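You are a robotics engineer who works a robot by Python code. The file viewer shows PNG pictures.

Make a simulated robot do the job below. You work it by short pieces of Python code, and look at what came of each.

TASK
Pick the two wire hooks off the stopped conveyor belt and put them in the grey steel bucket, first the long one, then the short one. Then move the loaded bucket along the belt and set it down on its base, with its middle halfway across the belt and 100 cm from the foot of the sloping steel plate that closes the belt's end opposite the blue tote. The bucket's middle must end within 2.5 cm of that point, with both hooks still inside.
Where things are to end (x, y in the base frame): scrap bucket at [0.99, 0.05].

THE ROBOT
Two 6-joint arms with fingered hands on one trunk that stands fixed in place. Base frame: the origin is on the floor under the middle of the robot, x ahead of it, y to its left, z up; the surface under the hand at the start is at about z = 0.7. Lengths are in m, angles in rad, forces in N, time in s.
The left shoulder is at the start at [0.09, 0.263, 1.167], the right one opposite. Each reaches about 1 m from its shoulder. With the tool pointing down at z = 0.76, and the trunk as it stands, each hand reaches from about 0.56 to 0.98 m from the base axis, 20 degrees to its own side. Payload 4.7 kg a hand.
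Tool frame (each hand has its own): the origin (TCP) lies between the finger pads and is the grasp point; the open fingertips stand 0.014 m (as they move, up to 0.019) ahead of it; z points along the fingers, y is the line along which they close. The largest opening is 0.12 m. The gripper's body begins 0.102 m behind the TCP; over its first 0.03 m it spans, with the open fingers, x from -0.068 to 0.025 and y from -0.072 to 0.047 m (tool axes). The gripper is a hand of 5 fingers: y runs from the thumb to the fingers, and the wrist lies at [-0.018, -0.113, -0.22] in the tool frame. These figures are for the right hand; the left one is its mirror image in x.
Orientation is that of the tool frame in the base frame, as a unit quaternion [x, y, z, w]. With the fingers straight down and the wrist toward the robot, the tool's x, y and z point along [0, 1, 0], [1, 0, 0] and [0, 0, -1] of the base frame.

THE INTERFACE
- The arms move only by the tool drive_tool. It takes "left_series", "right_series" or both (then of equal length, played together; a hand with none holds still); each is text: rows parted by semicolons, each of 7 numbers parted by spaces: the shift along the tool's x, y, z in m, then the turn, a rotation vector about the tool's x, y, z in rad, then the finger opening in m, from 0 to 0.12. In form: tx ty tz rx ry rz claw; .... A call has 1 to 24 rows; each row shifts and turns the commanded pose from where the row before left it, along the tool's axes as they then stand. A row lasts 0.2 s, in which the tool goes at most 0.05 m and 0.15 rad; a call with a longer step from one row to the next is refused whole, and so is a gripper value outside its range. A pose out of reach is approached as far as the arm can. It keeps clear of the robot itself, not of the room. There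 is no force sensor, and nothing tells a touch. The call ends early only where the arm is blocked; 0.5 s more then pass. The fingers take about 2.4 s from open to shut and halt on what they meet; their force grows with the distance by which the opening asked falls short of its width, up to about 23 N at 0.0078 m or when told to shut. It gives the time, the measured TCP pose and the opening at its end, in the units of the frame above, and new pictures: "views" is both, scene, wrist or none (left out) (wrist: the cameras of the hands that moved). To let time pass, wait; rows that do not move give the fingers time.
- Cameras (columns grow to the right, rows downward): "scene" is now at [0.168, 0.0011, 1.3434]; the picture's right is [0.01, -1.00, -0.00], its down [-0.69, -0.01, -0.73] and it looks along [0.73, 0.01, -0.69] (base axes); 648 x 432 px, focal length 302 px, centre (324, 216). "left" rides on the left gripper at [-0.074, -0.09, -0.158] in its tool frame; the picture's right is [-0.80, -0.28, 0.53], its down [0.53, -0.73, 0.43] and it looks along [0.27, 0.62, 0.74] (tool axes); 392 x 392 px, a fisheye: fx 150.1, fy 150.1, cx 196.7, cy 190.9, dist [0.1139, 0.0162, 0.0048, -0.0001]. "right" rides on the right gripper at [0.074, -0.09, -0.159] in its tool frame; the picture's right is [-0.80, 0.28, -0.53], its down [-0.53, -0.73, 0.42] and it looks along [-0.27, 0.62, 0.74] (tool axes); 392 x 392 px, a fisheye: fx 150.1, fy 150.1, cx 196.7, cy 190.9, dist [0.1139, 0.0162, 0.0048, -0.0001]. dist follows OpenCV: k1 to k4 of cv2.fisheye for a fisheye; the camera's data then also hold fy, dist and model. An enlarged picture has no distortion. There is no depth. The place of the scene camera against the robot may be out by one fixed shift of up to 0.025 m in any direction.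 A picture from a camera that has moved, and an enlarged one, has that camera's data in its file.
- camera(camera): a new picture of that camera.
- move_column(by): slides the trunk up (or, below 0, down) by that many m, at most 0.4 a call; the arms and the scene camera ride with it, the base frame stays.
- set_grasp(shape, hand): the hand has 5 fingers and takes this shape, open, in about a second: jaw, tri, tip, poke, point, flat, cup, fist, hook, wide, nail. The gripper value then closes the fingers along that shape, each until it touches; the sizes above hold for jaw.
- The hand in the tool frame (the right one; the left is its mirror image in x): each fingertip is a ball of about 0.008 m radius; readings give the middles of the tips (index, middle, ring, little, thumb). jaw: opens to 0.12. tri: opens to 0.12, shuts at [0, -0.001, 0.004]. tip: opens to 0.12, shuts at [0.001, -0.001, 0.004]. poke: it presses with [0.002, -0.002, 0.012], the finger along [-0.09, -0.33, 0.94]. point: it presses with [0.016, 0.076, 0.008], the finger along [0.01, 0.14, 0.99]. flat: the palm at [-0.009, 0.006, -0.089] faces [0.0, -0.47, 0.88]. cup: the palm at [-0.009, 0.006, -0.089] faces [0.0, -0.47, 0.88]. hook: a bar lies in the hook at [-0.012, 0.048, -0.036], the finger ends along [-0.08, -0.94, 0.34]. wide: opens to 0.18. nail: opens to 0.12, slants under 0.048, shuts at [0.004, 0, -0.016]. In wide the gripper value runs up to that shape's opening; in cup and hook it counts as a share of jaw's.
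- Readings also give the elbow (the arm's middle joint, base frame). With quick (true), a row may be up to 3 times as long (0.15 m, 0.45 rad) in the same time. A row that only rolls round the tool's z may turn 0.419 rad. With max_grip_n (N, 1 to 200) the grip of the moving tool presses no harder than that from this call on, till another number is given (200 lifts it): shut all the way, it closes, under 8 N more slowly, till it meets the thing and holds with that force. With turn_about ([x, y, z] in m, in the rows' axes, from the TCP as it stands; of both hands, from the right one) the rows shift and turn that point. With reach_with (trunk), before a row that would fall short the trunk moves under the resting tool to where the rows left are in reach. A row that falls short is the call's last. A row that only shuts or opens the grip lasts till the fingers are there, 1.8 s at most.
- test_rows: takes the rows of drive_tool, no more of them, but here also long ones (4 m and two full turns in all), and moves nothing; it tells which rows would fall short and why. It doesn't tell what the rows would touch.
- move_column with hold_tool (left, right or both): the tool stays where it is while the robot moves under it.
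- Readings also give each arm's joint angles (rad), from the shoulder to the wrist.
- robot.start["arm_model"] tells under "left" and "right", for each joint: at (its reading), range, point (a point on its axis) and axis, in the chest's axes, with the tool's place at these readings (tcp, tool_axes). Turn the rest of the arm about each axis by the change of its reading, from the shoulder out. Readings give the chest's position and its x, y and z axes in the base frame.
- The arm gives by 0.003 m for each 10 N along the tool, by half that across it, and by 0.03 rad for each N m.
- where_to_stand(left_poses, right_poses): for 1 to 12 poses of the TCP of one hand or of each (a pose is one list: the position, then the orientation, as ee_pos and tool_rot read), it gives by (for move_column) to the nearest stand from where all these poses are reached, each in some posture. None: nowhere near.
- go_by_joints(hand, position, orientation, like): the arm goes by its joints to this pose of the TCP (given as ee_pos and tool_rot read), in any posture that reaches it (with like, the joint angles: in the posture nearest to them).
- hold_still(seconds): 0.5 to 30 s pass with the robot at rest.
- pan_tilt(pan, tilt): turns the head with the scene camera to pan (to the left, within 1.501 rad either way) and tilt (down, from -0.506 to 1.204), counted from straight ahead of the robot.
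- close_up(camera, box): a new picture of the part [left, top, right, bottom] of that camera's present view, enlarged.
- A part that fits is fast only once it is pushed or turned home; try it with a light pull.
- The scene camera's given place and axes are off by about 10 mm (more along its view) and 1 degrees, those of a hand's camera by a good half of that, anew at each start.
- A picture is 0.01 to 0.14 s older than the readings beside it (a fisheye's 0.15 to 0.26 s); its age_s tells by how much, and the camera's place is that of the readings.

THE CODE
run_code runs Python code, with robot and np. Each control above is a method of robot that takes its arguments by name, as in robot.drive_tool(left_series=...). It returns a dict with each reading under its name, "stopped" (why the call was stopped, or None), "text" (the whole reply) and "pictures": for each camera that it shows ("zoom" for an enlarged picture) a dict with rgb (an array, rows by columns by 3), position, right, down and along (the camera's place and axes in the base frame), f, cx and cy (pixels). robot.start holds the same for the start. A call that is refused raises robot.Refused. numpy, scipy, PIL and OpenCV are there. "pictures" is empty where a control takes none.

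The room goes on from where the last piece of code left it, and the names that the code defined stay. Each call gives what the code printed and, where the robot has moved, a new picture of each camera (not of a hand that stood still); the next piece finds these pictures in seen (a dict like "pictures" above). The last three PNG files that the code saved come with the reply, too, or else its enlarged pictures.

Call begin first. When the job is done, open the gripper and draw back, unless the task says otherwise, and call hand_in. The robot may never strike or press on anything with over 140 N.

Request:
begin()

```text
The code runs in /workdir/runs/start0.
t: 0.0
left_ee_pos: [0.6892, 0.495, 1.1809]
left_tool_rot: [0.708, 0.707, -0.001, 0.0]
left_width: 0.1197
left_shape: jaw
left_fingertips: [[-0.0067, 0.0681, 0.0038], [0.0133, 0.0689, 0.0049], [0.0322, 0.0689, -0.0003], [0.051, 0.0667, -0.0213], [-0.0002, -0.0684, 0.0033]]
left_joint angles: [1.091, 1.016, 0.0, 1.538, 0.965, -1.958, 0.26]
left_elbow: [0.3904, 0.5662, 1.134]
right_ee_pos: [0.557, -0.4358, 1.1828]
right_tool_rot: [0.708, 0.707, 0.0, -0.001]
right_width: 0.1196
right_shape: jaw
right_fingertips: [[0.0068, 0.0674, 0.0041], [-0.0128, 0.0684, 0.0053], [-0.0328, 0.0699, 0.0006], [-0.0514, 0.0676, -0.0215], [-0.0002, -0.0694, 0.0024]]
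right_joint angles: [0.97, 1.223, 0.0, 2.012, 1.333, -2.002, 0.705]
right_elbow: [0.3202, -0.6246, 1.1509]
trunk travel left (down, up): [-0.632, 0.308]
chest position: [0.0044, 0.0001, 1.1553]
chest axes: [[1.0, -0.0004, -0.0043], [0.0004, 1.0, 0.0], [0.0043, 0.0, 1.0]]
head pan, tilt: [0.01, 0.75]
at 0 s; pictures: scene, right, left
```

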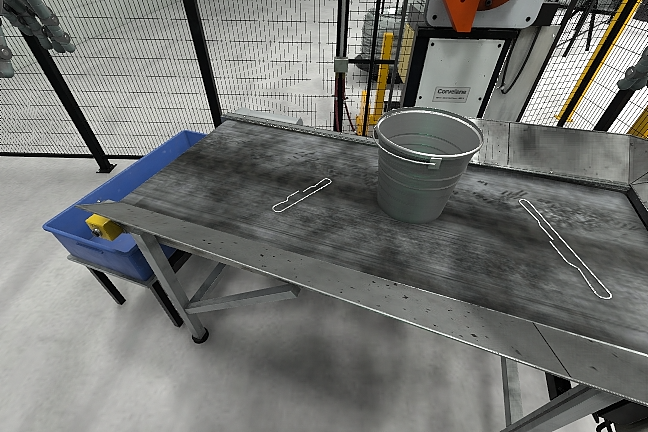

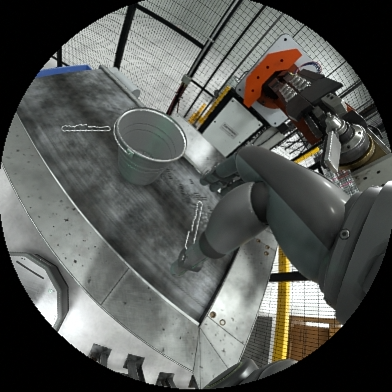

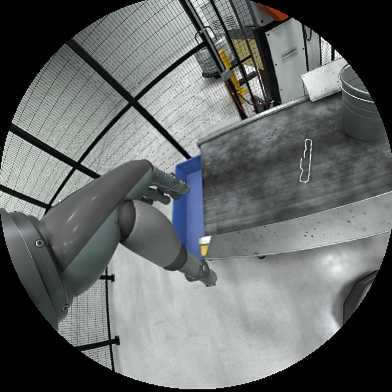

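```python
import json
from PIL import Image
print(robot.start.keys())
for k,v in robot.start['pictures'].items():
    print(k,{a:(b if a!='rgb' else b.shape) for a,b in v.items()})
print(robot.start['arm_model'])
r1=robot.close_up(camera='scene',box=[250,150,358,222])
r2=robot.close_up(camera='scene',box=[480,180,648,320])
r3=robot.close_up(camera='scene',box=[350,90,520,240])
```

```text
dict_keys(['stopped', 'text', 't', 'left_ee_pos', 'left_tool_rot', 'left_width', 'left_shape', 'left_fingertips', 'left_joint angles', 'left_elbow', 'right_ee_pos', 'right_tool_rot', 'right_width', 'right_shape', 'right_fingertips', 'right_joint angles', 'right_elbow', 'trunk travel left (down, up)', 'chest position', 'chest axes', 'head pan, tilt', 'pictures', 'arm_model'])
scene {'position': array([1.6800e-01, 1.1000e-03, 1.3434e+00]), 'right': array([ 9.7e-03, -1.0e+00, -1.0e-04]), 'down': array([-0.6854, -0.0066, -0.7282]), 'along': array([ 0.7281,  0.0071, -0.6854]), 'f': 301.9, 'cx': 324.0, 'cy': 216.0, 'age_s': 0.092, 'rgb': (432, 648, 3)}
right {'position': array([ 0.468 , -0.3627,  1.3406]), 'right': array([ 0.2794, -0.8046,  0.524 ]), 'down': array([-0.7339, -0.5309, -0.4238]), 'along': array([ 0.6193, -0.2661, -0.7387]), 'f': 150.1, 'cx': 196.7, 'cy': 190.9, 'fy': 150.1, 'dist': array([ 1.139e-01,  1.620e-02,  4.800e-03, -1.000e-04]), 'model': 'fisheye', 'age_s': 0.181, 'rgb': (392, 392, 3)}
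left {'position': array([0.5978, 0.4206, 1.3401]), 'right': array([-0.28  , -0.8038, -0.525 ]), 'down': array([-0.732 ,  0.5325, -0.425 ]), 'along': array([ 0.6211,  0.2653, -0.7374]), 'f': 150.1, 'cx': 196.7, 'cy': 190.9, 'fy': 150.1, 'dist': array([ 1.139e-01,  1.620e-02,  4.800e-03, -1.000e-04]), 'model': 'fisheye', 'age_s': 0.22, 'rgb': (392, 392, 3)}
{'left': {'at': [1.09013, 1.01613, 0.0, 1.53781, 0.96447, -1.95843, 0.25953], 'range': [[-1.15192, 2.96706], [-0.40143, 2.56563], [0.0, 0.0], [0.03491, 2.51327], [-2.86234, 2.86234], [-2.00713, 2.00713], [-3.00197, 3.00197]], 'point': [[0.065, 0.1913, 0.0006], [0.0848, 0.2633, 0.0122], [0.1705, 0.3568, -0.0053], [0.3854, 0.5666, -0.0185], [0.4567, 0.5657, 0.0643], [0.5633, 0.513, 0.2514], [0.5967, 0.513, 0.2078]], 'axis': [[0.0013, -0.9553, -0.2955], [0.4586, -0.262, 0.8491], [0.0, 0.0, 0.0], [0.5844, -0.6309, -0.5103], [-0.4804, 0.2378, -0.8442], [-0.2044, -0.9664, -0.1559], [-0.608, 0.0005, 0.7939]], 'slides': [False, False, False, False, False, False, False], 'tcp': [0.6784, 0.495, 0.032], 'tool_axes': [[0.0007, 1.0, 0.0], [1.0, -0.0007, 0.0078], [0.0078, 0.0, -1.0]]}, 'right': {'at': [0.9697, 1.22382, 0.0, 2.01184, 1.33273, -2.00172, 0.70529], 'range': [[-1.15192, 2.96706], [-0.40143, 2.56563], [0.0, 0.0], [0.03491, 2.51327], [-2.86234, 2.86234], [-2.00713, 2.00713], [-3.00197, 3.00197]], 'point': [[0.065, -0.1912, 0.0006], [0.0834, -0.2639, 0.01], [0.1471, -0.3745, -0.0013], [0.314, -0.6245, -0.0019], [0.3672, -0.585, 0.085], [0.4328, -0.4544, 0.2517], [0.4662, -0.4545, 0.208]], 'axis': [[-0.0013, -0.9553, 0.2955], [-0.5621, -0.2437, -0.7903], [0.0, 0.0, 0.0], [-0.6607, -0.4424, 0.6064], [0.296, 0.5888, 0.7521], [0.5145, -0.7617, 0.3938], [0.6076, -0.0002, -0.7942]], 'slides': [False, False, False, False, False, False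, False], 'tcp': [0.5479, -0.4366, 0.0323], 'tool_axes': [[0.0005, 1.0, 0.0001], [1.0, -0.0005, 0.0073], [0.0073, 0.0001, -1.0]]}}
at 0 s; pictures: 002_zoom.png, 003_zoom.png, 004_zoom.png
```

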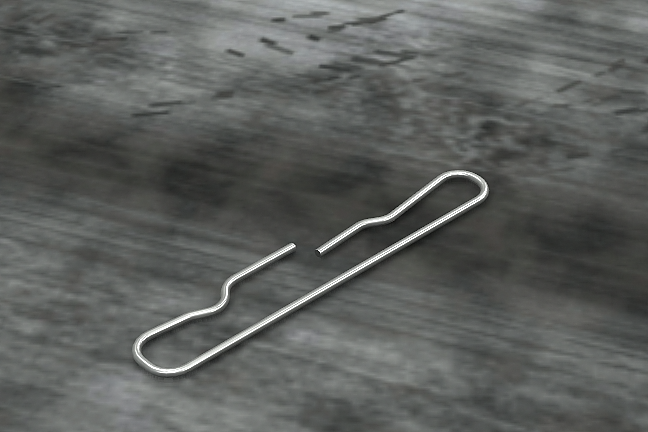

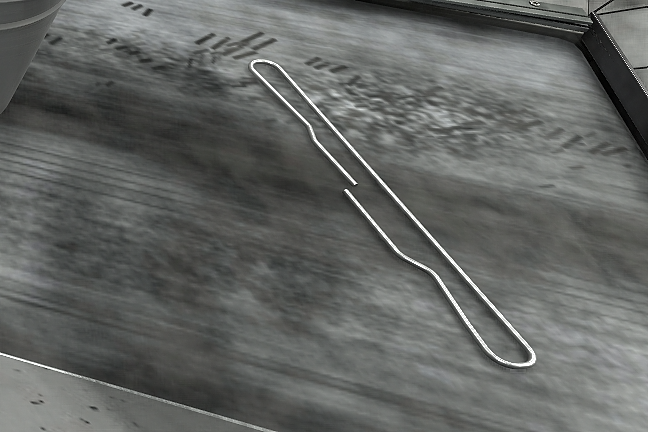

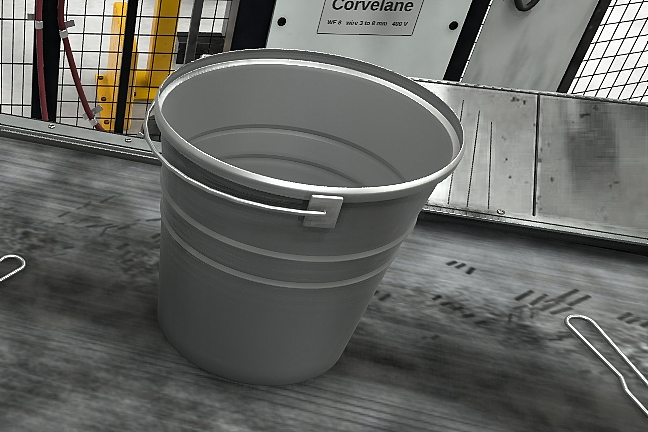

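```python
import cv2
from scipy.spatial.transform import Rotation as R
np.set_printoptions(precision=4,suppress=True,linewidth=150)
def ray(p,u,v):
    if p.get('model')=='fisheye':
        K=np.array([[p['f'],0,p['cx']],[0,p.get('fy',p['f']),p['cy']],[0,0,1]])
        xd=(u-p['cx'])/p['f']; yd=(v-p['cy'])/p.get('fy',p['f'])
        rd=np.hypot(xd,yd); th=rd; k=p['dist']
        for _ in range(30):
            f=th*(1+k[0]*th**2+k[1]*th**4+k[2]*th**6+k[3]*th**8)-rd
            df=1+3*k[0]*th**2+5*k[1]*th**4+7*k[2]*th**6+9*k[3]*th**8
            th-=f/df
        s=np.sin(th)/max(rd,1e-9)
        c=np.array([xd*s,yd*s,np.cos(th)])
    else:
        c=np.array([(u-p['cx'])/p['f'],(v-p['cy'])/p['f'],1.0])
    d=c[0]*np.array(p['right'])+c[1]*np.array(p['down'])+c[2]*np.array(p['along'])
    return np.array(p['position']),d/np.linalg.norm(d)
def onz(p,u,v,z):
    o,d=ray(p,u,v); return o+d*(z-o[2])/d[2]
def proj(p,X):
    v=np.array(X)-np.array(p['position'])
    c=np.array([v@p['right'],v@p['down'],v@p['along']])
    if p.get('model')=='fisheye':
        r=np.hypot(c[0],c[1]); th=np.arctan2(r,c[2]); k=p['dist']
        rd=th*(1+k[0]*th**2+k[1]*th**4+k[2]*th**6+k[3]*th**8)
        return np.array([p['cx']+p['f']*rd*c[0]/r,p['cy']+p['f']*rd*c[1]/r])
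    return np.array([p['cx']+p['f']*c[0]/c[2],p['cy']+p['f']*c[1]/c[2]])
def tri(obs):
    A=np.zeros((3,3));b=np.zeros(3);rs=[]
    for p,u,v in obs:
        o,d=ray(p,u,v);M=np.eye(3)-np.outer(d,d);A+=M;b+=M@o;rs.append((o,M))
    X=np.linalg.solve(A,b)
    return X,[round(float(np.linalg.norm(M@(X-o))),4) for o,M in rs]
def save(p,name,s=1):
    im=Image.fromarray(np.asarray(p['rgb'] if isinstance(p,dict) else p).astype(np.uint8))
    if s!=1: im=im.resize((int(im.width*s),int(im.height*s)),Image.LANCZOS)
    im.save(name)
S0=robot.start['pictures']
Z_short0=r1['pictures']['zoom'];Z_long0=r2['pictures']['zoom'];Z_b0=r3['pictures']['zoom']
print({a:b for a,b in Z_short0.items() if a!='rgb'})
r=robot.pan_tilt(pan=-0.6,tilt=0.7)
print(r['text'])
S1=r['pictures']['scene']
save(S1,'s1.png',2)
```

```text
{'position': array([0.168 , 0.0011, 1.3434]), 'right': array([ 0.0097, -1.    , -0.0001]), 'down': array([-0.6854, -0.0066, -0.7282]), 'along': array([ 0.7281,  0.0071, -0.6854]), 'f': 1811.6, 'cx': 444.0, 'cy': 396.0, 'age_s': 0.092}
t: 1.4
left_ee_pos: [0.6887, 0.4952, 1.1808]
left_tool_rot: [0.708, 0.707, -0.001, 0.0]
left_width: 0.1197
left_shape: jaw
left_fingertips: [[-0.0067, 0.0681, 0.0038], [0.0133, 0.0689, 0.0049], [0.0322, 0.0689, -0.0003], [0.051, 0.0667, -0.0213], [-0.0002, -0.0684, 0.0033]]
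left_joint angles: [1.091, 1.016, 0.0, 1.538, 0.965, -1.96, 0.26]
left_elbow: [0.3898, 0.5668, 1.136]
right_ee_pos: [0.5573, -0.4354, 1.183]
right_tool_rot: [0.707, 0.707, 0.0, -0.001]
right_width: 0.1196
right_shape: jaw
right_fingertips: [[0.0068, 0.0674, 0.0041], [-0.0128, 0.0684, 0.0053], [-0.0328, 0.0699, 0.0006], [-0.0514, 0.0676, -0.0215], [-0.0002, -0.0694, 0.0024]]
right_joint angles: [0.972, 1.222, 0.0, 2.011, 1.332, -2.005, 0.705]
right_elbow: [0.3205, -0.6224, 1.1536]
trunk travel left (down, up): [-0.632, 0.308]
chest position: [0.0044, 0.0001, 1.1553]
chest axes: [[1.0, 0.0, -0.0043], [0.0, 1.0, 0.0], [0.0043, 0.0, 1.0]]
head pan, tilt: [-0.6, 0.702]
at 1 s; pictures: scene, s1.png
```

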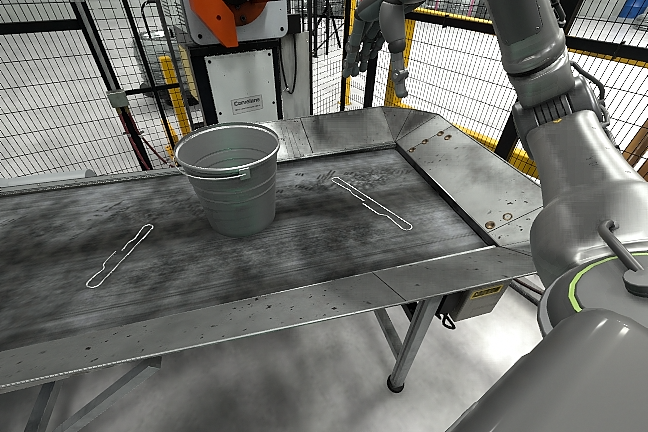

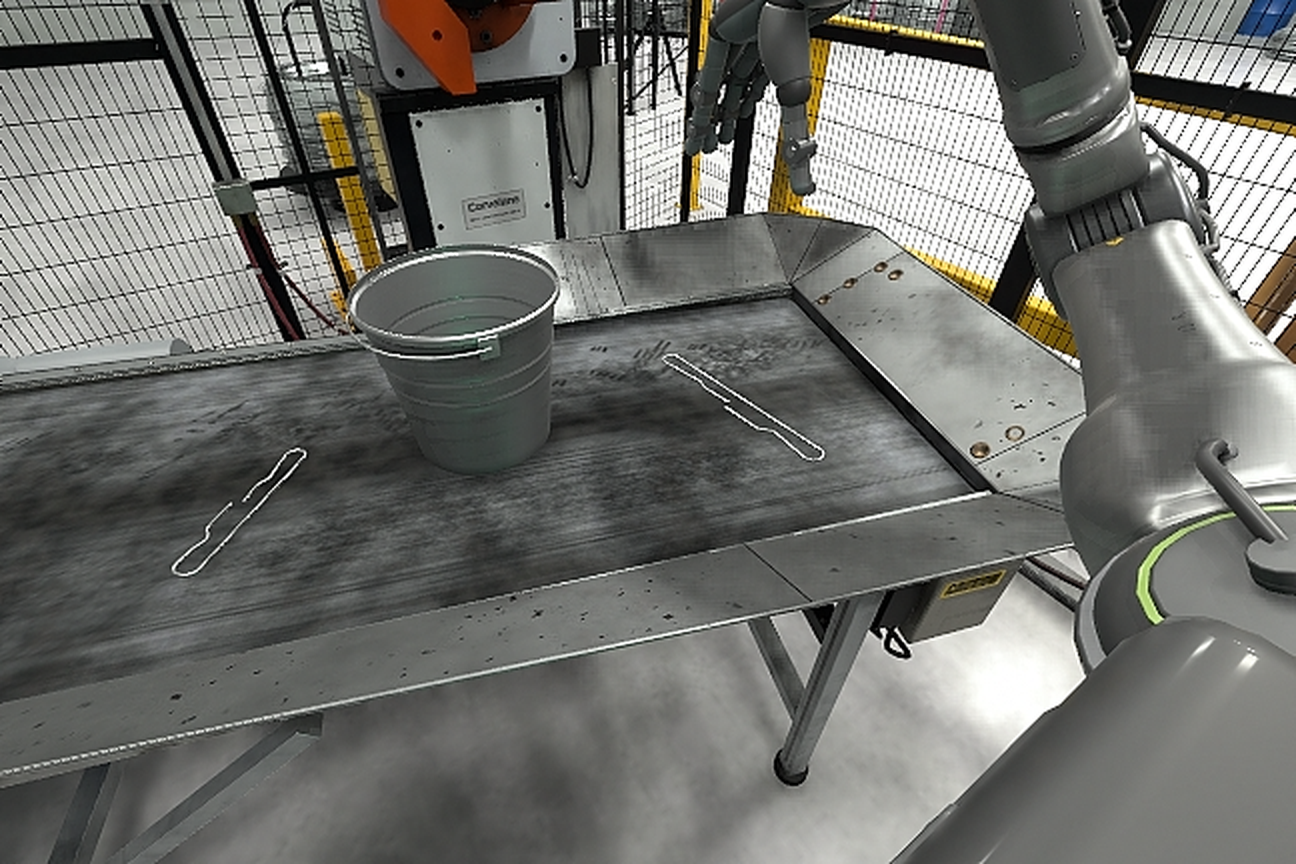

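```python
for z in (0.7,):
    print('short',onz(Z_short0,148,365,z),onz(Z_short0,478,178,z))
    print('long',onz(Z_long0,258,61,z),onz(Z_long0,525,364,z))
    print('plate foot',onz(S1,395,148,z),onz(S1,490,246,z))
    print('bucket base near',onz(Z_b0,265,385,z))
    for uv in [(0,195),(150,178),(300,160),(395,148)]: print('far',onz(S1,*uv,z))
    for uv in [(0,352),(250,297),(374,272),(490,246)]: print('near',onz(S1,*uv,z))
a=robot.close_up(camera='right',box=[150,170,260,280])['pictures']['zoom']
b=robot.close_up(camera='left',box=[260,110,370,220])['pictures']['zoom']
c=robot.close_up(camera='right',box=[50,80,200,200])['pictures']['zoom']
ZR0,ZL0,ZRb0=a,b,c
```

```text
short [0.8739 0.1642 0.7   ] [ 1.0406 -0.0106  0.7   ]
long [ 0.9358 -0.643   0.7   ] [ 0.5696 -0.6806  0.7   ]
plate foot [ 0.9894 -1.0304  0.7   ] [ 0.3875 -0.828   0.7   ]
bucket base near [ 0.8202 -0.2666  0.7   ]
far [1.5312 0.3995 0.7   ]
far [ 1.3472 -0.068   0.7   ]
far [ 1.1385 -0.6206  0.7   ]
far [ 0.9894 -1.0304  0.7   ]
near [0.7993 0.3382 0.7   ]
near [ 0.6244 -0.1655  0.7   ]
near [ 0.5083 -0.4772  0.7   ]
near [ 0.3875 -0.828   0.7   ]
at 1 s; pictures: 007_zoom.png, 008_zoom.png, 009_zoom.png
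```

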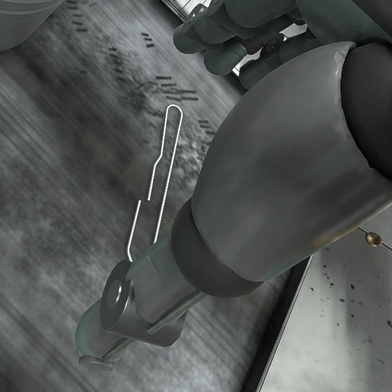

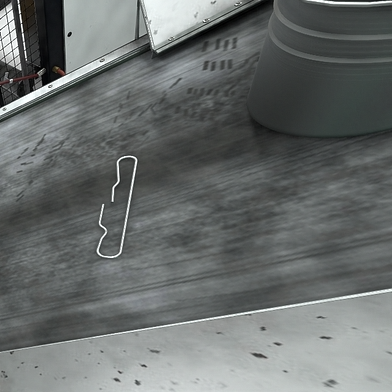

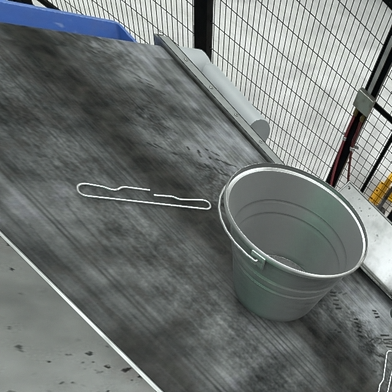

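```python
print('short wire end A (near part)',tri([(Z_short0,294,245),(ZL0,102.5,204),(ZRb0,150,189.5)]))
print('short wire end B (far part)',tri([(Z_short0,318,251),(ZL0,113,201),(ZRb0,154,195)]))
print(' L/R only',tri([(ZL0,102.5,204),(ZRb0,150,189.5)]),tri([(ZL0,113,201),(ZRb0,154,195)]))
print('long end A',tri([(Z_long0,346,190),(ZR0,140,201)]))
print('long end B',tri([(Z_long0,356,184),(ZR0,149,200)]))
for p,uv in [(Z_short0,(294,245)),(ZL0,(102.5,204)),(ZRb0,(150,189.5))]:
    print(onz(p,*uv,0.7))
print('bucket lug',tri([(Z_b0,325,212),(ZRb0,259,258)]))
```

```text
short wire end A (near part) (array([0.9661, 0.1043, 0.6976]), [0.0132, 0.0146, 0.0039])
short wire end B (far part) (array([0.9586, 0.0891, 0.6988]), [0.0127, 0.0139, 0.0029])
 L/R only (array([0.9658, 0.1109, 0.6911]), [0.0077, 0.0077]) (array([0.9584, 0.0951, 0.6918]), [0.0071, 0.0071])
long end A (array([ 0.7566, -0.6349,  0.7002]), [0.0062, 0.0062])
long end B (array([ 0.7655, -0.6492,  0.699 ]), [0.0065, 0.0065])
[0.9759 0.0943 0.7   ]
[0.9522 0.1183 0.7   ]
[0.9685 0.1062 0.7   ]
bucket lug (array([ 0.7717, -0.2517,  0.9509]), [0.0042, 0.0042])
at 1 s; pictures: none, as the robot has not moved
```

```python
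def topview(p,x0,x1,y0,y1,z,res=0.0005):
    # image: up = +x, right = -y
    xs=np.arange(x1,x0,-res); ys=np.arange(y1,y0,-res)
    X,Y=np.meshgrid(xs,ys,indexing='ij')
    V=np.stack([X,Y,np.full_like(X,z)],-1)-np.array(p['position'])
    c0=V@np.array(p['right']);c1=V@np.array(p['down']);c2=V@np.array(p['along'])
    if p.get('model')=='fisheye':
        r=np.hypot(c0,c1);th=np.arctan2(r,c2);k=p['dist']
        rd=th*(1+k[0]*th**2+k[1]*th**4+k[2]*th**6+k[3]*th**8)
        u=p['cx']+p['f']*rd*c0/r;v=p['cy']+p['f']*rd*c1/r
    else:
        u=p['cx']+p['f']*c0/c2;v=p['cy']+p['f']*c1/c2
    im=cv2.remap(np.asarray(p['rgb']).astype(np.uint8),(u-0.5).astype(np.float32),(v-0.5).astype(np.float32),cv2.INTER_CUBIC)
    im=np.ascontiguousarray(im)
    g=0.05
    for x in np.arange(np.ceil(x0/g)*g,x1,g):
        i=int(round((x1-x)/res)); cv2.line(im,(0,i),(im.shape[1],i),(255,255,0),1); cv2.putText(im,'%.2f'%x,(2,i-2),0,0.4,(255,255,0),1)
    for y in np.arange(np.ceil(y0/g)*g,y1,g):
        j=int(round((y1-y)/res)); cv2.line(im,(j,0),(j,im.shape[0]),(0,255,255),1); cv2.putText(im,'%.2f'%y,(j+2,12),0,0.4,(0,255,255),1)
    return im
save(topview(Z_long0,0.54,0.97,-0.78,-0.55,0.702),'tl.png')
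save(topview(Z_short0,0.82,1.1,-0.06,0.22,0.702),'ts.png')
from scipy.optimize import least_squares
rimA=[(156,110),(175,74),(230,51),(300,50),(380,66),(440,98),(465,140),(445,172),(400,190),(330,195),(250,183),(190,155)]
rimB=[(224,200),(240,172),(270,162),(310,172),(345,198),(367,235),(358,262),(330,275),(290,270),(250,245),(230,222)]
def fitcircle(views,x0):
    def f(q):
        out=[]
        for p,pts in views:
            for u,v in pts:
                X=onz(p,u,v,q[2]); out.append(np.hypot(X[0]-q[0],X[1]-q[1])-q[3])
        return out
    s=least_squares(f,x0);return s.x,np.abs(s.fun).max()
print(fitcircle([(Z_b0,rimA),(ZRb0,rimB)],[0.9,-0.3,0.97,0.14]))
```

```text
(array([ 0.9086, -0.2629,  0.9656,  0.1373]), np.float64(0.009978123769409292))
at 1 s; pictures: tl.png, ts.png
```

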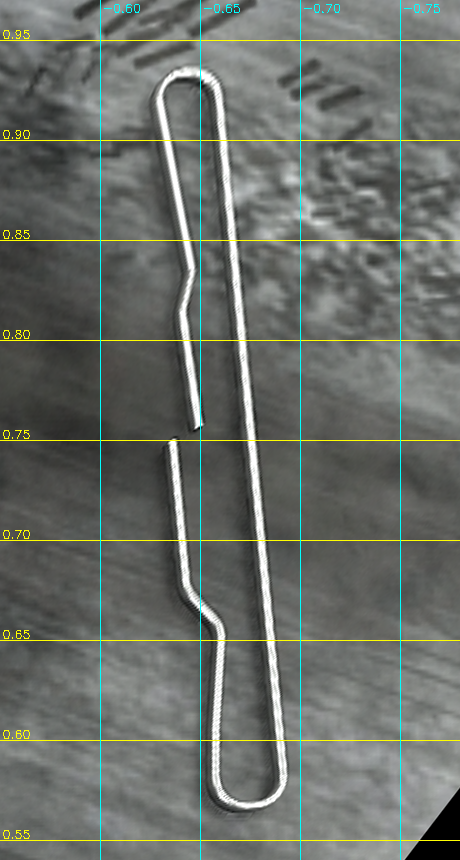

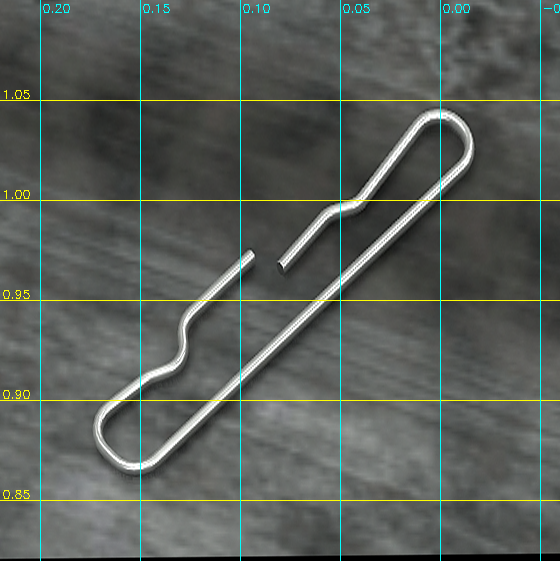

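```python
r=robot.set_grasp(shape='nail',hand='right')
print(r['right_width'],r['right_fingertips'])
r=robot.pan_tilt(pan=-0.8,tilt=0.3)
for w in (0.06,0.048,0.04,0.03,0.02,0.01,0.0,0.035):
    r=robot.drive_tool(right_series='0 0 0 0 0 0 %f'%w)
    print(w,r['right_width'],r['right_fingertips'],r['t'])
p=robot.camera(camera='scene')['pictures']['scene']
u,v=proj(p,r['right_ee_pos']);print(u,v)
z=robot.close_up(camera='scene',box=[int(u-90),int(v-90),int(u+90),int(v+30)])
z=robot.close_up(camera='right',box=[150,140,270,260])
```

```text
0.1132 [[0.0001, 0.068, 0.0024], [-0.0099, -0.0047, -0.0542], [-0.0303, -0.0086, -0.06], [-0.0426, -0.0112, -0.067], [0.0001, -0.0695, 0.0013]]
0.06 0.0598 [[-0.0002, 0.0385, -0.0049], [-0.01, -0.0044, -0.0554], [-0.0293, -0.0089, -0.0654], [-0.0435, -0.0103, -0.0729], [0.0011, -0.0404, -0.0067]] 6.6
0.048 0.0458 [[0.0021, 0.0321, -0.0152], [-0.0108, -0.0049, -0.0562], [-0.0303, -0.0082, -0.0653], [-0.0439, -0.0096, -0.0741], [0.0024, -0.0314, -0.0154]] 7.9
0.04 0.0402 [[0.0011, 0.0281, -0.0143], [-0.0108, -0.0049, -0.0562], [-0.0293, -0.0083, -0.0665], [-0.043, -0.0108, -0.073], [0.0017, -0.0286, -0.0178]] 8.8
0.03 0.0297 [[0.0013, 0.0228, -0.0144], [-0.0107, -0.0046, -0.0564], [-0.0293, -0.0089, -0.0656], [-0.043, -0.0108, -0.073], [0.0021, -0.0234, -0.017]] 10.0
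0.02 0.019 [[0.0029, 0.0179, -0.0151], [-0.0107, -0.0046, -0.0564], [-0.03, -0.0082, -0.0657], [-0.043, -0.0108, -0.073], [0.0029, -0.0194, -0.016]] 11.2
0.01 0.0091 [[0.0037, 0.014, -0.014], [-0.0103, -0.0047, -0.0558], [-0.0293, -0.0077, -0.0664], [-0.043, -0.0108, -0.073], [0.0028, -0.014, -0.0155]] 12.5
0.0 0.0001 [[0.0046, 0.006, -0.0142], [-0.0097, -0.0049, -0.0604], [-0.0286, -0.0078, -0.0701], [-0.0424, -0.0086, -0.0769], [0.0024, -0.0076, -0.0171]] 13.8
0.035 0.0351 [[0.0017, 0.0252, -0.0154], [-0.0103, -0.0048, -0.0557], [-0.0293, -0.009, -0.0657], [-0.0429, -0.0095, -0.0744], [0.0024, -0.0272, -0.0165]] 14.9
294.916082319989 242.57778151663453
at 15 s; pictures: scene, right, 021_zoom.png, 022_zoom.png
```

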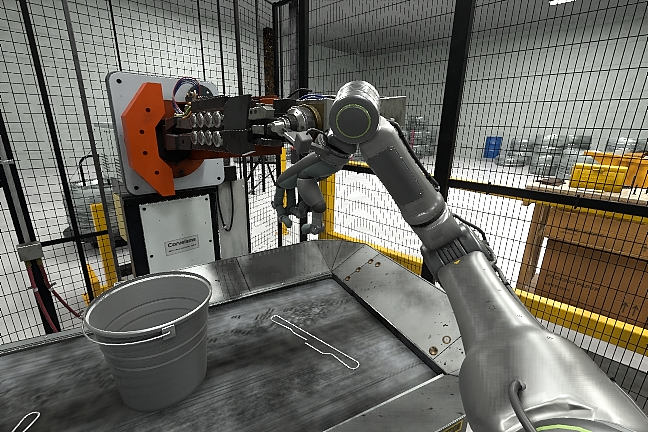

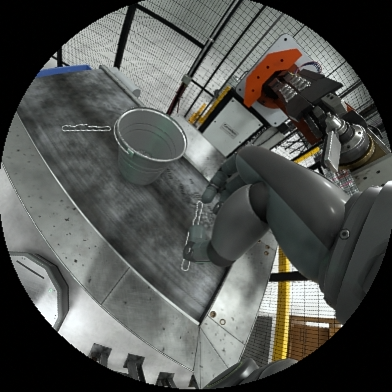

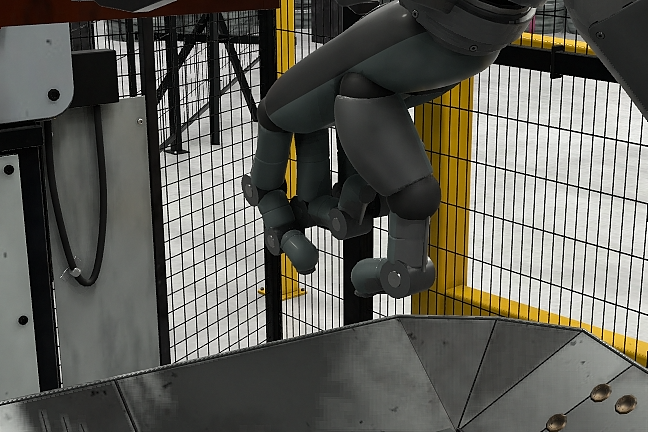

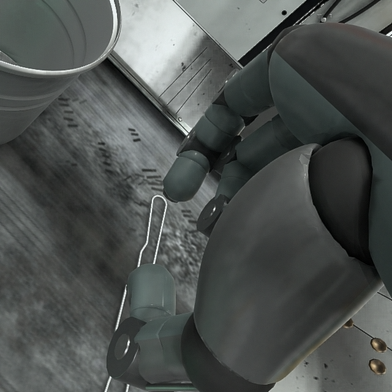

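```python
AM=robot.start['arm_model']
CH0=np.array(robot.start['chest position']); CHA=np.array(robot.start['chest axes']).T  # columns = axes
def fk(hand,q,chest=CH0,full=False):
    m=AM[hand]; T=np.eye(4); pts=[]
    for i in range(7):
        ax=np.array(m['axis'][i]); pt=np.array(m['point'][i])
        pts.append((T@np.r_[pt,1])[:3])
        if np.linalg.norm(ax)<0.5: continue
        Rm=R.from_rotvec(ax/np.linalg.norm(ax)*(q[i]-m['at'][i])).as_matrix()
        Ti=np.eye(4);Ti[:3,:3]=Rm;Ti[:3,3]=pt-Rm@pt
        T=T@Ti
    p=(T@np.r_[m['tcp'],1])[:3]; Rt=T[:3,:3]@np.array(m['tool_axes']).T
    P=chest+CHA@p; RR=CHA@Rt
    if full: return P,RR,[chest+CHA@x for x in pts]
    return P,RR
idx=[0,1,3,4,5,6]
def ik(hand,P,Rm,chest=CH0,q0=None,n=12,seed=0):
    m=AM[hand]; lo=np.array(m['range'])[idx,0]; hi=np.array(m['range'])[idx,1]
    rng=np.random.default_rng(seed); sols=[]
    for k in range(n):
        x0=(np.array(q0 if q0 is not None else m['at'])[idx] if k==0 else rng.uniform(lo,hi))
        x0=np.clip(x0,lo+1e-3,hi-1e-3)
        def f(x):
            q=np.zeros(7);q[idx]=x;p,r_=fk(hand,q,chest)
            return np.r_[p-P,0.3*R.from_matrix(r_@Rm.T).as_rotvec()]
        s=least_squares(f,x0,bounds=(lo,hi),max_nfev=60)
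        q=np.zeros(7);q[idx]=s.x
        e=np.linalg.norm(s.fun)
        if not any(np.abs(q-o[0]).max()<0.05 for o in sols): sols.append((q,e))
    return sols
def Rdown(yaw):
    # fingers straight down; tool y along base heading 'yaw'
    y=np.array([np.cos(yaw),np.sin(yaw),0]);z=np.array([0,0,-1.]);x=np.cross(y,z)
    return np.c_[x,y,z]
print(fk('right',r['right_joint angles']),r['right_ee_pos'])
import time
t=time.time()
for yaw in (np.radians(95),np.radians(-85)):
    for X in ([0.62,-0.675,0.69],[0.755,-0.66,0.69]):
        for dz in (0,-0.1,-0.2,-0.3):
            s=ik('right',np.array(X),Rdown(yaw),CH0+[0,0,dz],n=4)
            best=min(s,key=lambda a:a[1])
            print(round(np.degrees(yaw)),X,dz,s[0][0],round(s[0][1],4),round(best[1],4))
print(time.time()-t)
```

```text
(array([ 0.5509, -0.4363,  1.1851]), array([[ 0.0011,  1.    ,  0.0003],
       [ 1.    , -0.0011,  0.0003],
       [ 0.0003,  0.0003, -1.    ]])) [0.5572, -0.4366, 1.1817]
95 [0.62, -0.675, 0.69] 0 [ 0.871   0.8552  0.      0.1704  1.0805 -1.7097 -2.3672] 0.0397 0.0396
95 [0.62, -0.675, 0.69] -0.1 [ 0.9871  0.9225  0.      0.1702  1.0454 -1.8654 -2.3111] 0.0199 0.0198
95 [0.62, -0.675, 0.69] -0.2 [ 1.1189  0.9839  0.      0.17    1.0005 -2.0052 -2.2516] 0.0092 0.0091
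95 [0.62, -0.675, 0.69] -0.3 [ 0.824   1.1268  0.      0.8625  1.5114 -2.0071 -1.7444] 0.0615 0.028
95 [0.755, -0.66, 0.69] 0 [ 0.9719  0.7736  0.      0.1706  1.0299 -1.545  -2.279 ] 0.1093 0.1092
95 [0.755, -0.66, 0.69] -0.1 [ 1.0821  0.8314  0.      0.1705  0.9991 -1.6873 -2.2249] 0.0914 0.0913
95 [0.755, -0.66, 0.69] -0.2 [ 1.2026  0.8839  0.      0.1703  0.9626 -1.8153 -2.1688] 0.0823 0.0822
95 [0.755, -0.66, 0.69] -0.3 [ 1.3326  0.9294  0.      0.1702  0.9203 -1.926  -2.1112] 0.0822 0.0821
-85 [0.62, -0.675, 0.69] 0 [ 0.4205  0.6949  0.      1.2921  0.0279 -1.6347  1.3459] 0.0 0.0
-85 [0.62, -0.675, 0.69] -0.1 [ 0.4738  0.802   0.      1.4468  0.1238 -1.8399  1.3169] 0.0 0.0
-85 [0.62, -0.675, 0.69] -0.2 [ 0.5719  0.9059  0.      1.5243  0.2117 -2.0071  1.2822] 0.0007 0.0007
-85 [0.62, -0.675, 0.69] -0.3 [ 0.6592  1.0387  0.      1.5198  0.3588 -2.0071  1.2489] 0.0362 0.0362
-85 [0.755, -0.66, 0.69] 0 [ 0.871   0.5734  0.      0.5119 -0.1568 -1.2811  1.3268] 0.0 0.0
-85 [0.755, -0.66, 0.69] -0.1 [ 0.8536  0.6421  0.      0.8188 -0.0966 -1.5627  1.2389] 0.0 0.0
-85 [0.755, -0.66, 0.69] -0.2 [ 0.9269  0.7065  0.      0.9374 -0.0704 -1.7438  1.1615] 0.0 0.0
-85 [0.755, -0.66, 0.69] -0.3 [ 1.0538  0.7594  0.      0.9506 -0.0788 -1.8664  1.0758] 0.0 0.0
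9.625261783599854
at 15 s; pictures: none, as the robot has not moved
```

```python
from scipy.spatial.transform import Slerp
ST={}
def upd(r):
    for k,v in r.items():
        if k not in ('pictures','text'): ST[k]=v
    return r
upd(r)
def pose(h):
    return np.array(ST[h+'_ee_pos']),R.from_quat(ST[h+'_tool_rot']).as_matrix()
GR={'left':0.12,'right':0.035}
def rows_for(P0,R0,wps,w,step=0.035,astep=0.11,n=None):
    rows=[]
    for (P1,R1) in wps:
        P1=np.array(P1,float)
        ang=np.linalg.norm(R.from_matrix(R0.T@R1).as_rotvec())
        N=n or max(1,int(np.ceil(max(np.linalg.norm(P1-P0)/step,ang/astep))))
        rv=R.from_matrix(R0.T@R1).as_rotvec()/N
        Rc=R0.copy()
        for i in range(N):
            sh=Rc.T@((P1-P0)/N)
            rows.append(list(sh)+list(rv)+[w]); Rc=Rc@R.from_rotvec(rv).as_matrix()
        P0,R0=P1,R1
    return rows
def fmt(rows): return '; '.join(' '.join('%.5f'%x for x in row) for row in rows)
def test(h,wps,**k):
    P0,R0=pose(h); rows=rows_for(P0,R0,wps,GR[h],**k)
    if len(rows)>24: rows=rows_for(P0,R0,wps,GR[h],step=0.15,astep=0.3)
    print(robot.test_rows(**{h+'_series':fmt(rows)})['text'])
def show(h):
    P,Rm=pose(h)
    print(h,'P',P,'y',Rm[:,1],'z',Rm[:,2],'w',ST[h+'_width'],'q',ST[h+'_joint angles'],'chest z',ST['chest position'][2],'t',ST['t'])
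def move(h,wps,views='none',quiet=False,kw={},**k):
    P0,R0=pose(h); rows=rows_for(P0,R0,wps,GR[h],**k)
    for i in range(0,len(rows),24):
        r=upd(robot.drive_tool(**{h+'_series':fmt(rows[i:i+24])},views=views if i+24>=len(rows) else 'none',**kw))
        if r['stopped']: print('STOPPED',r['stopped']); break
    P,Rm=pose(h)
    if not quiet:
        show(h); print('  err',P-np.array(wps[-1][0]),R.from_matrix(Rm@wps[-1][1].T).as_rotvec())
    return r
def grip(h,w,n=1,**kw):
    GR[h]=w
    r=upd(robot.drive_tool(**{h+'_series':fmt([[0]*6+[w]]*n)},**kw))
    print('width',r[h+'_width'],'tips',r[h+'_fingertips'][0],r[h+'_fingertips'][4],r['stopped'])
    return r
D=np.radians
test('right',[([0.66,-0.55,1.0],Rdown(D(-20))),([0.68,-0.62,0.88],Rdown(D(-40)))])
test('right',[([0.66,-0.55,1.0],Rdown(D(-20))),([0.68,-0.62,0.88],Rdown(D(-40))),([0.62,-0.67,0.80],Rdown(D(-85)))])
```

```text
every row is in reach
right fingertips at the last pose, as now bent (base frame): [[0.701, -0.636, 0.897], [0.669, -0.625, 0.938], [0.654, -0.637, 0.948], [0.644, -0.647, 0.956], [0.66, -0.602, 0.899]]
every row is in reach
right fingertips at the last pose, as now bent (base frame): [[0.624, -0.697, 0.817], [0.609, -0.667, 0.858], [0.59, -0.664, 0.868], [0.576, -0.665, 0.876], [0.62, -0.644, 0.819]]
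at 15 s; pictures: scene
```

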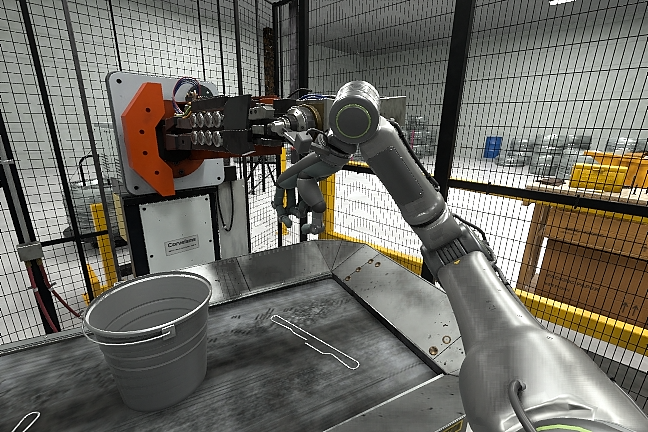

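```python
VIEWS={'right':[],'left':[]}
def snap(h,tag,r=None):
    p=robot.camera(camera=h)['pictures'][h]
    P,Rm=pose(h)
    VIEWS[h].append(dict(tag=tag,p=p,P=P,R=Rm))
    return p
def zoom_at(cam,p,X,half):
    u,v=proj(p,X); W=p['rgb'].shape[1];H=p['rgb'].shape[0]
    hx=half*W/H
    l=int(max(0,min(W-2*hx,u-hx)));t=int(max(0,min(H-2*half,v-half)))
    return robot.close_up(camera=cam,box=[l,t,int(l+2*hx),int(t+2*half)])['pictures']['zoom']
upd(robot.pan_tilt(pan=-0.75,tilt=0.75))
r=move('right',[([0.64,-0.55,1.0],Rdown(D(-15))),([0.60,-0.56,0.86],Rdown(D(-20)))])
p=snap('right','a'); save(p,'a.png',2)
za=zoom_at('right',p,[0.72,-0.66,0.7],65)
```

```text
right P [ 0.6    -0.5606  0.8613] y [ 0.9409 -0.3386 -0.0002] z [-0.0026 -0.0067 -1.    ] w 0.0349 q [0.281, 1.049, 0.0, 1.908, 0.742, -1.492, 0.675] chest z 1.1553 t 20.1
  err [ 0.     -0.0006  0.0013] [-0.0067  0.0026  0.0037]
at 20 s; pictures: scene, right, a.png
```

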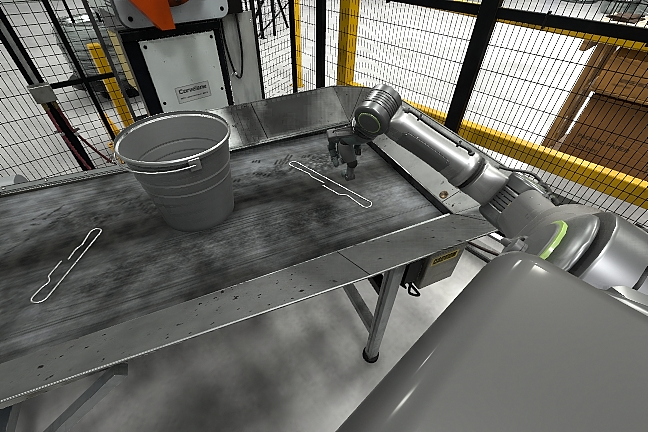

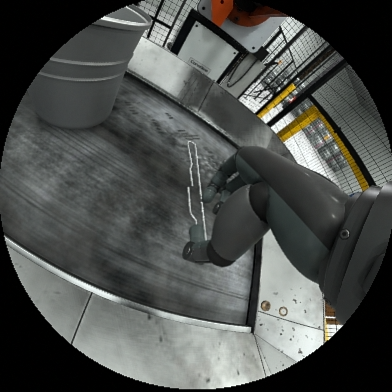

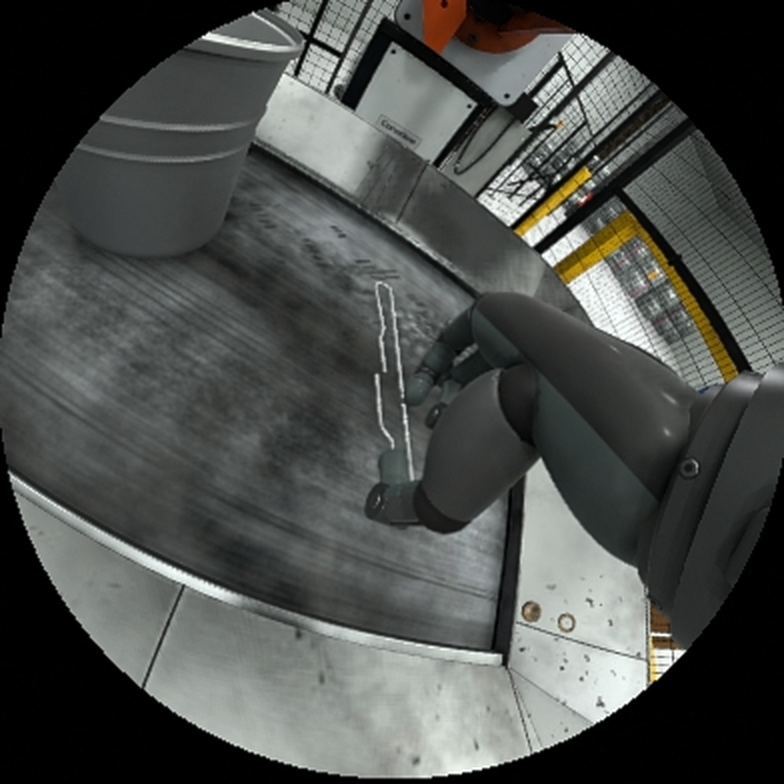

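```python
def snapz(h,tag,targets,half=55):
    p=snap(h,tag)
    VIEWS[h][-1]['z']=[zoom_at(h,p,X,half) for X in targets]
    return VIEWS[h][-1]
TG=[[0.72,-0.66,0.7],[0.85,-0.6,0.7],[0.7,-0.5,0.7]]
VIEWS['right']=[]
snapz('right','a',TG)
for tag,P,yaw in [('b',[0.66,-0.70,0.84],-20),('c',[0.68,-0.72,0.82],-55),('d',[0.62,-0.70,0.82],-95),('e',[0.70,-0.62,0.86],-85),('f',[0.61,-0.67,0.77],-85)]:
    r=move('right',[(P,Rdown(D(yaw)))])
    if r['stopped']: break
    robot.hold_still(seconds=0.5)
    snapz('right',tag,TG)
ims=[np.asarray(v['z'][0]['rgb']) for v in VIEWS['right']]
save(np.vstack([np.hstack(ims[:3]),np.hstack(ims[3:6])]),'a.png')
```

```text
right P [ 0.6589 -0.7003  0.8386] y [ 0.9385 -0.3453 -0.0038] z [-0.0018  0.0061 -1.    ] w 0.0349 q [0.398, 1.073, 0.0, 1.37, 0.857, -1.229, 0.298] chest z 1.1551 t 21.7
  err [-0.0011 -0.0003 -0.0014] [ 0.0061  0.0018 -0.0036]
right P [ 0.6804 -0.7191  0.8223] y [ 0.5739 -0.8189  0.0062] z [ 0.0088 -0.0014 -1.    ] w 0.0349 q [0.52, 0.925, 0.0, 1.292, 0.382, -1.452, 0.838] chest z 1.1551 t 24.0
  err [0.0004 0.0009 0.0023] [-0.0014 -0.0088  0.0004]
right P [ 0.6204 -0.7006  0.8203] y [-0.0899 -0.9959  0.0019] z [ 0.0019 -0.0021 -1.    ] w 0.0349 q [0.541, 0.846, 0.0, 1.374, 0.126, -1.929, 1.41] chest z 1.1551 t 26.4
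  err [ 0.0004 -0.0006  0.0003] [-0.0021 -0.0019 -0.0028]
right P [ 0.7    -0.6189  0.8574] y [ 0.0879 -0.9961 -0.0024] z [-0.0081  0.0016 -1.    ] w 0.0349 q [0.726, 0.698, 0.0, 1.319, -0.026, -1.948, 1.229] chest z 1.1551 t 28.5
  err [ 0.      0.0011 -0.0026] [0.0016 0.0081 0.0008]
right P [ 0.61   -0.6713  0.772 ] y [ 0.0899 -0.996   0.0003] z [ 0.006   0.0003 -1.    ] w 0.0349 q [0.421, 0.799, 0.0, 1.496, 0.133, -1.831, 1.349] chest z 1.1548 t 30.5
  err [ 0.     -0.0013  0.002 ] [ 0.0003 -0.006   0.0028]
at 31 s; pictures: scene, right, a.png
```

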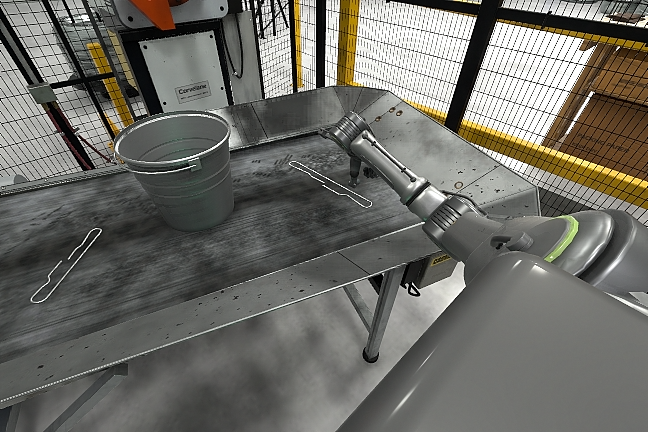

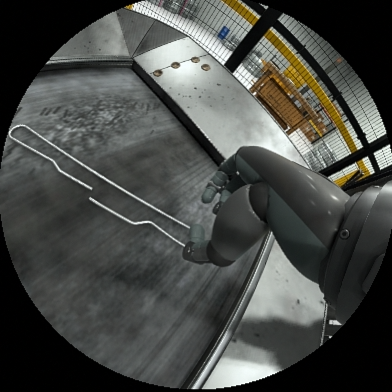

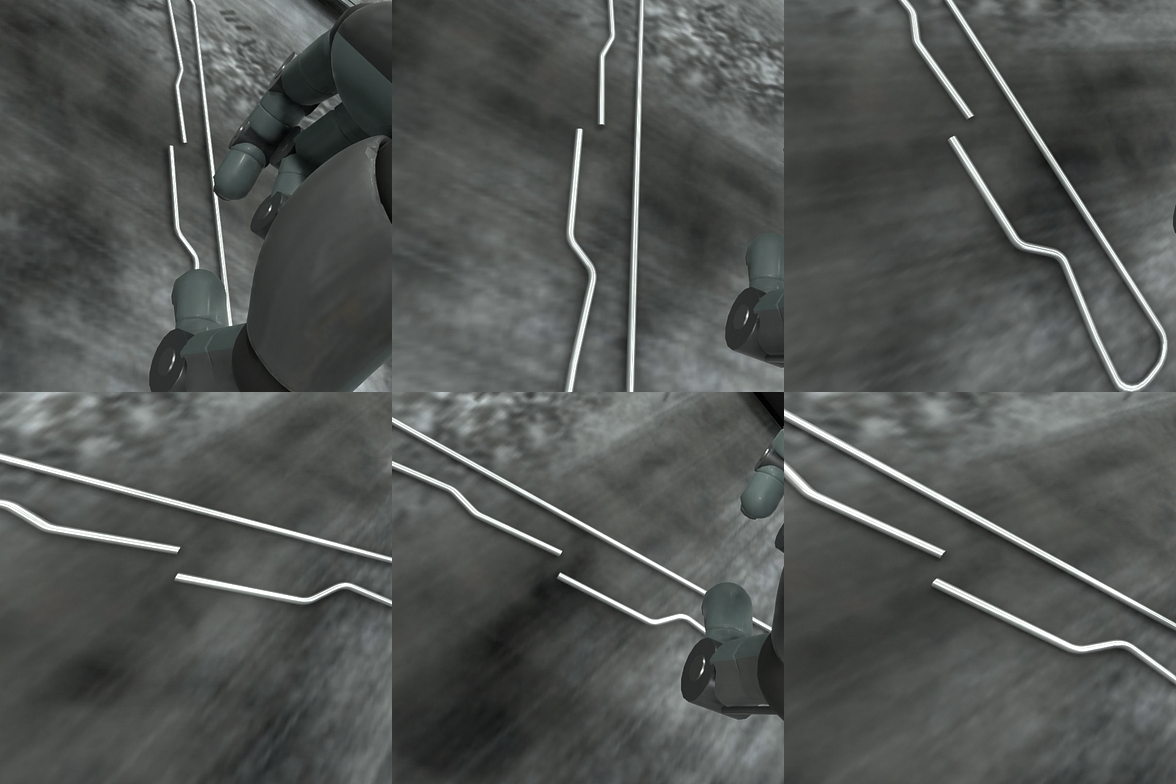

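```python
man={'a':[(171.5,146),(185,142),(177,231),(196,260)],
'b':[(188,129),(209.5,124),(179,236),(200,272)],
'c':[(168,138),(186.5,117),(237,243),(277,256)],
'd':[(176,185),(179,158),(307,208),(346,194)],
'e':[(167,184),(169,161),(261,230),(291,226)],
'f':[(150,190),(160,162),(296,257),(339,253)]}
V=VIEWS['right']
for j in range(4):
    print(tri([(v['z'][0],*man[v['tag']][j]) for v in V]))
def corr(p,Rt,c):
    # apply mount correction c=(t(3),rotvec(3)) in tool axes
    q=dict(p); dR=Rt@R.from_rotvec(c[3:6]).as_matrix()@Rt.T
    q['position']=np.array(p['position'])+Rt@c[:3]
    for k in ('right','down','along'): q[k]=dR@np.array(p[k])
    return q
def rect(p,x0,x1,y0,y1,z,res):
    xs=np.arange(x1,x0,-res); ys=np.arange(y1,y0,-res)
    X,Y=np.meshgrid(xs,ys,indexing='ij')
    Vv=np.stack([X,Y,np.full_like(X,z)],-1)-np.array(p['position'])
    c0=Vv@np.array(p['right']);c1=Vv@np.array(p['down']);c2=Vv@np.array(p['along'])
    if p.get('model')=='fisheye':
        r=np.hypot(c0,c1);th=np.arctan2(r,c2);k=p['dist']
        rd=th*(1+k[0]*th**2+k[1]*th**4+k[2]*th**6+k[3]*th**8)
        u=p['cx']+p['f']*rd*c0/r;v=p['cy']+p['f']*rd*c1/r
    else:
        u=p['cx']+p['f']*c0/c2;v=p['cy']+p['f']*c1/c2; u[c2<=0]=-10
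    return cv2.remap(np.asarray(p['rgb']).astype(np.uint8),(u-0.5).astype(np.float32),(v-0.5).astype(np.float32),cv2.INTER_LINEAR)
ims=[rect(v['p'],0.45,1.1,-1.0,-0.35,0.7,0.0015) for v in V]
save(np.vstack([np.hstack(ims[:3]),np.hstack(ims[3:6])]),'a.png')
print({k:v for k,v in V[0]['z'][0].items() if k!='rgb'})
```

```text
(array([ 0.7481, -0.6327,  0.7127]), [0.0056, 0.004, 0.0023, 0.0051, 0.0014, 0.0043])
(array([ 0.7553, -0.6454,  0.7134]), [0.006, 0.0041, 0.0024, 0.0055, 0.0019, 0.0049])
(array([ 0.6773, -0.6412,  0.7122]), [0.0065, 0.0049, 0.003, 0.0052, 0.0018, 0.0054])
(array([ 0.6585, -0.6564,  0.7119]), [0.0047, 0.0045, 0.0034, 0.0057, 0.0013, 0.0034])
{'position': array([ 0.5413, -0.4599,  1.0202]), 'right': array([-0.0063, -0.8484,  0.5293]), 'down': array([-0.8708, -0.2555, -0.42  ]), 'along': array([ 0.4916, -0.4637, -0.7371]), 'f': 497.4, 'cx': 198.5, 'cy': 158.1, 'age_s': 0.158}
at 31 s; pictures: a.png
```

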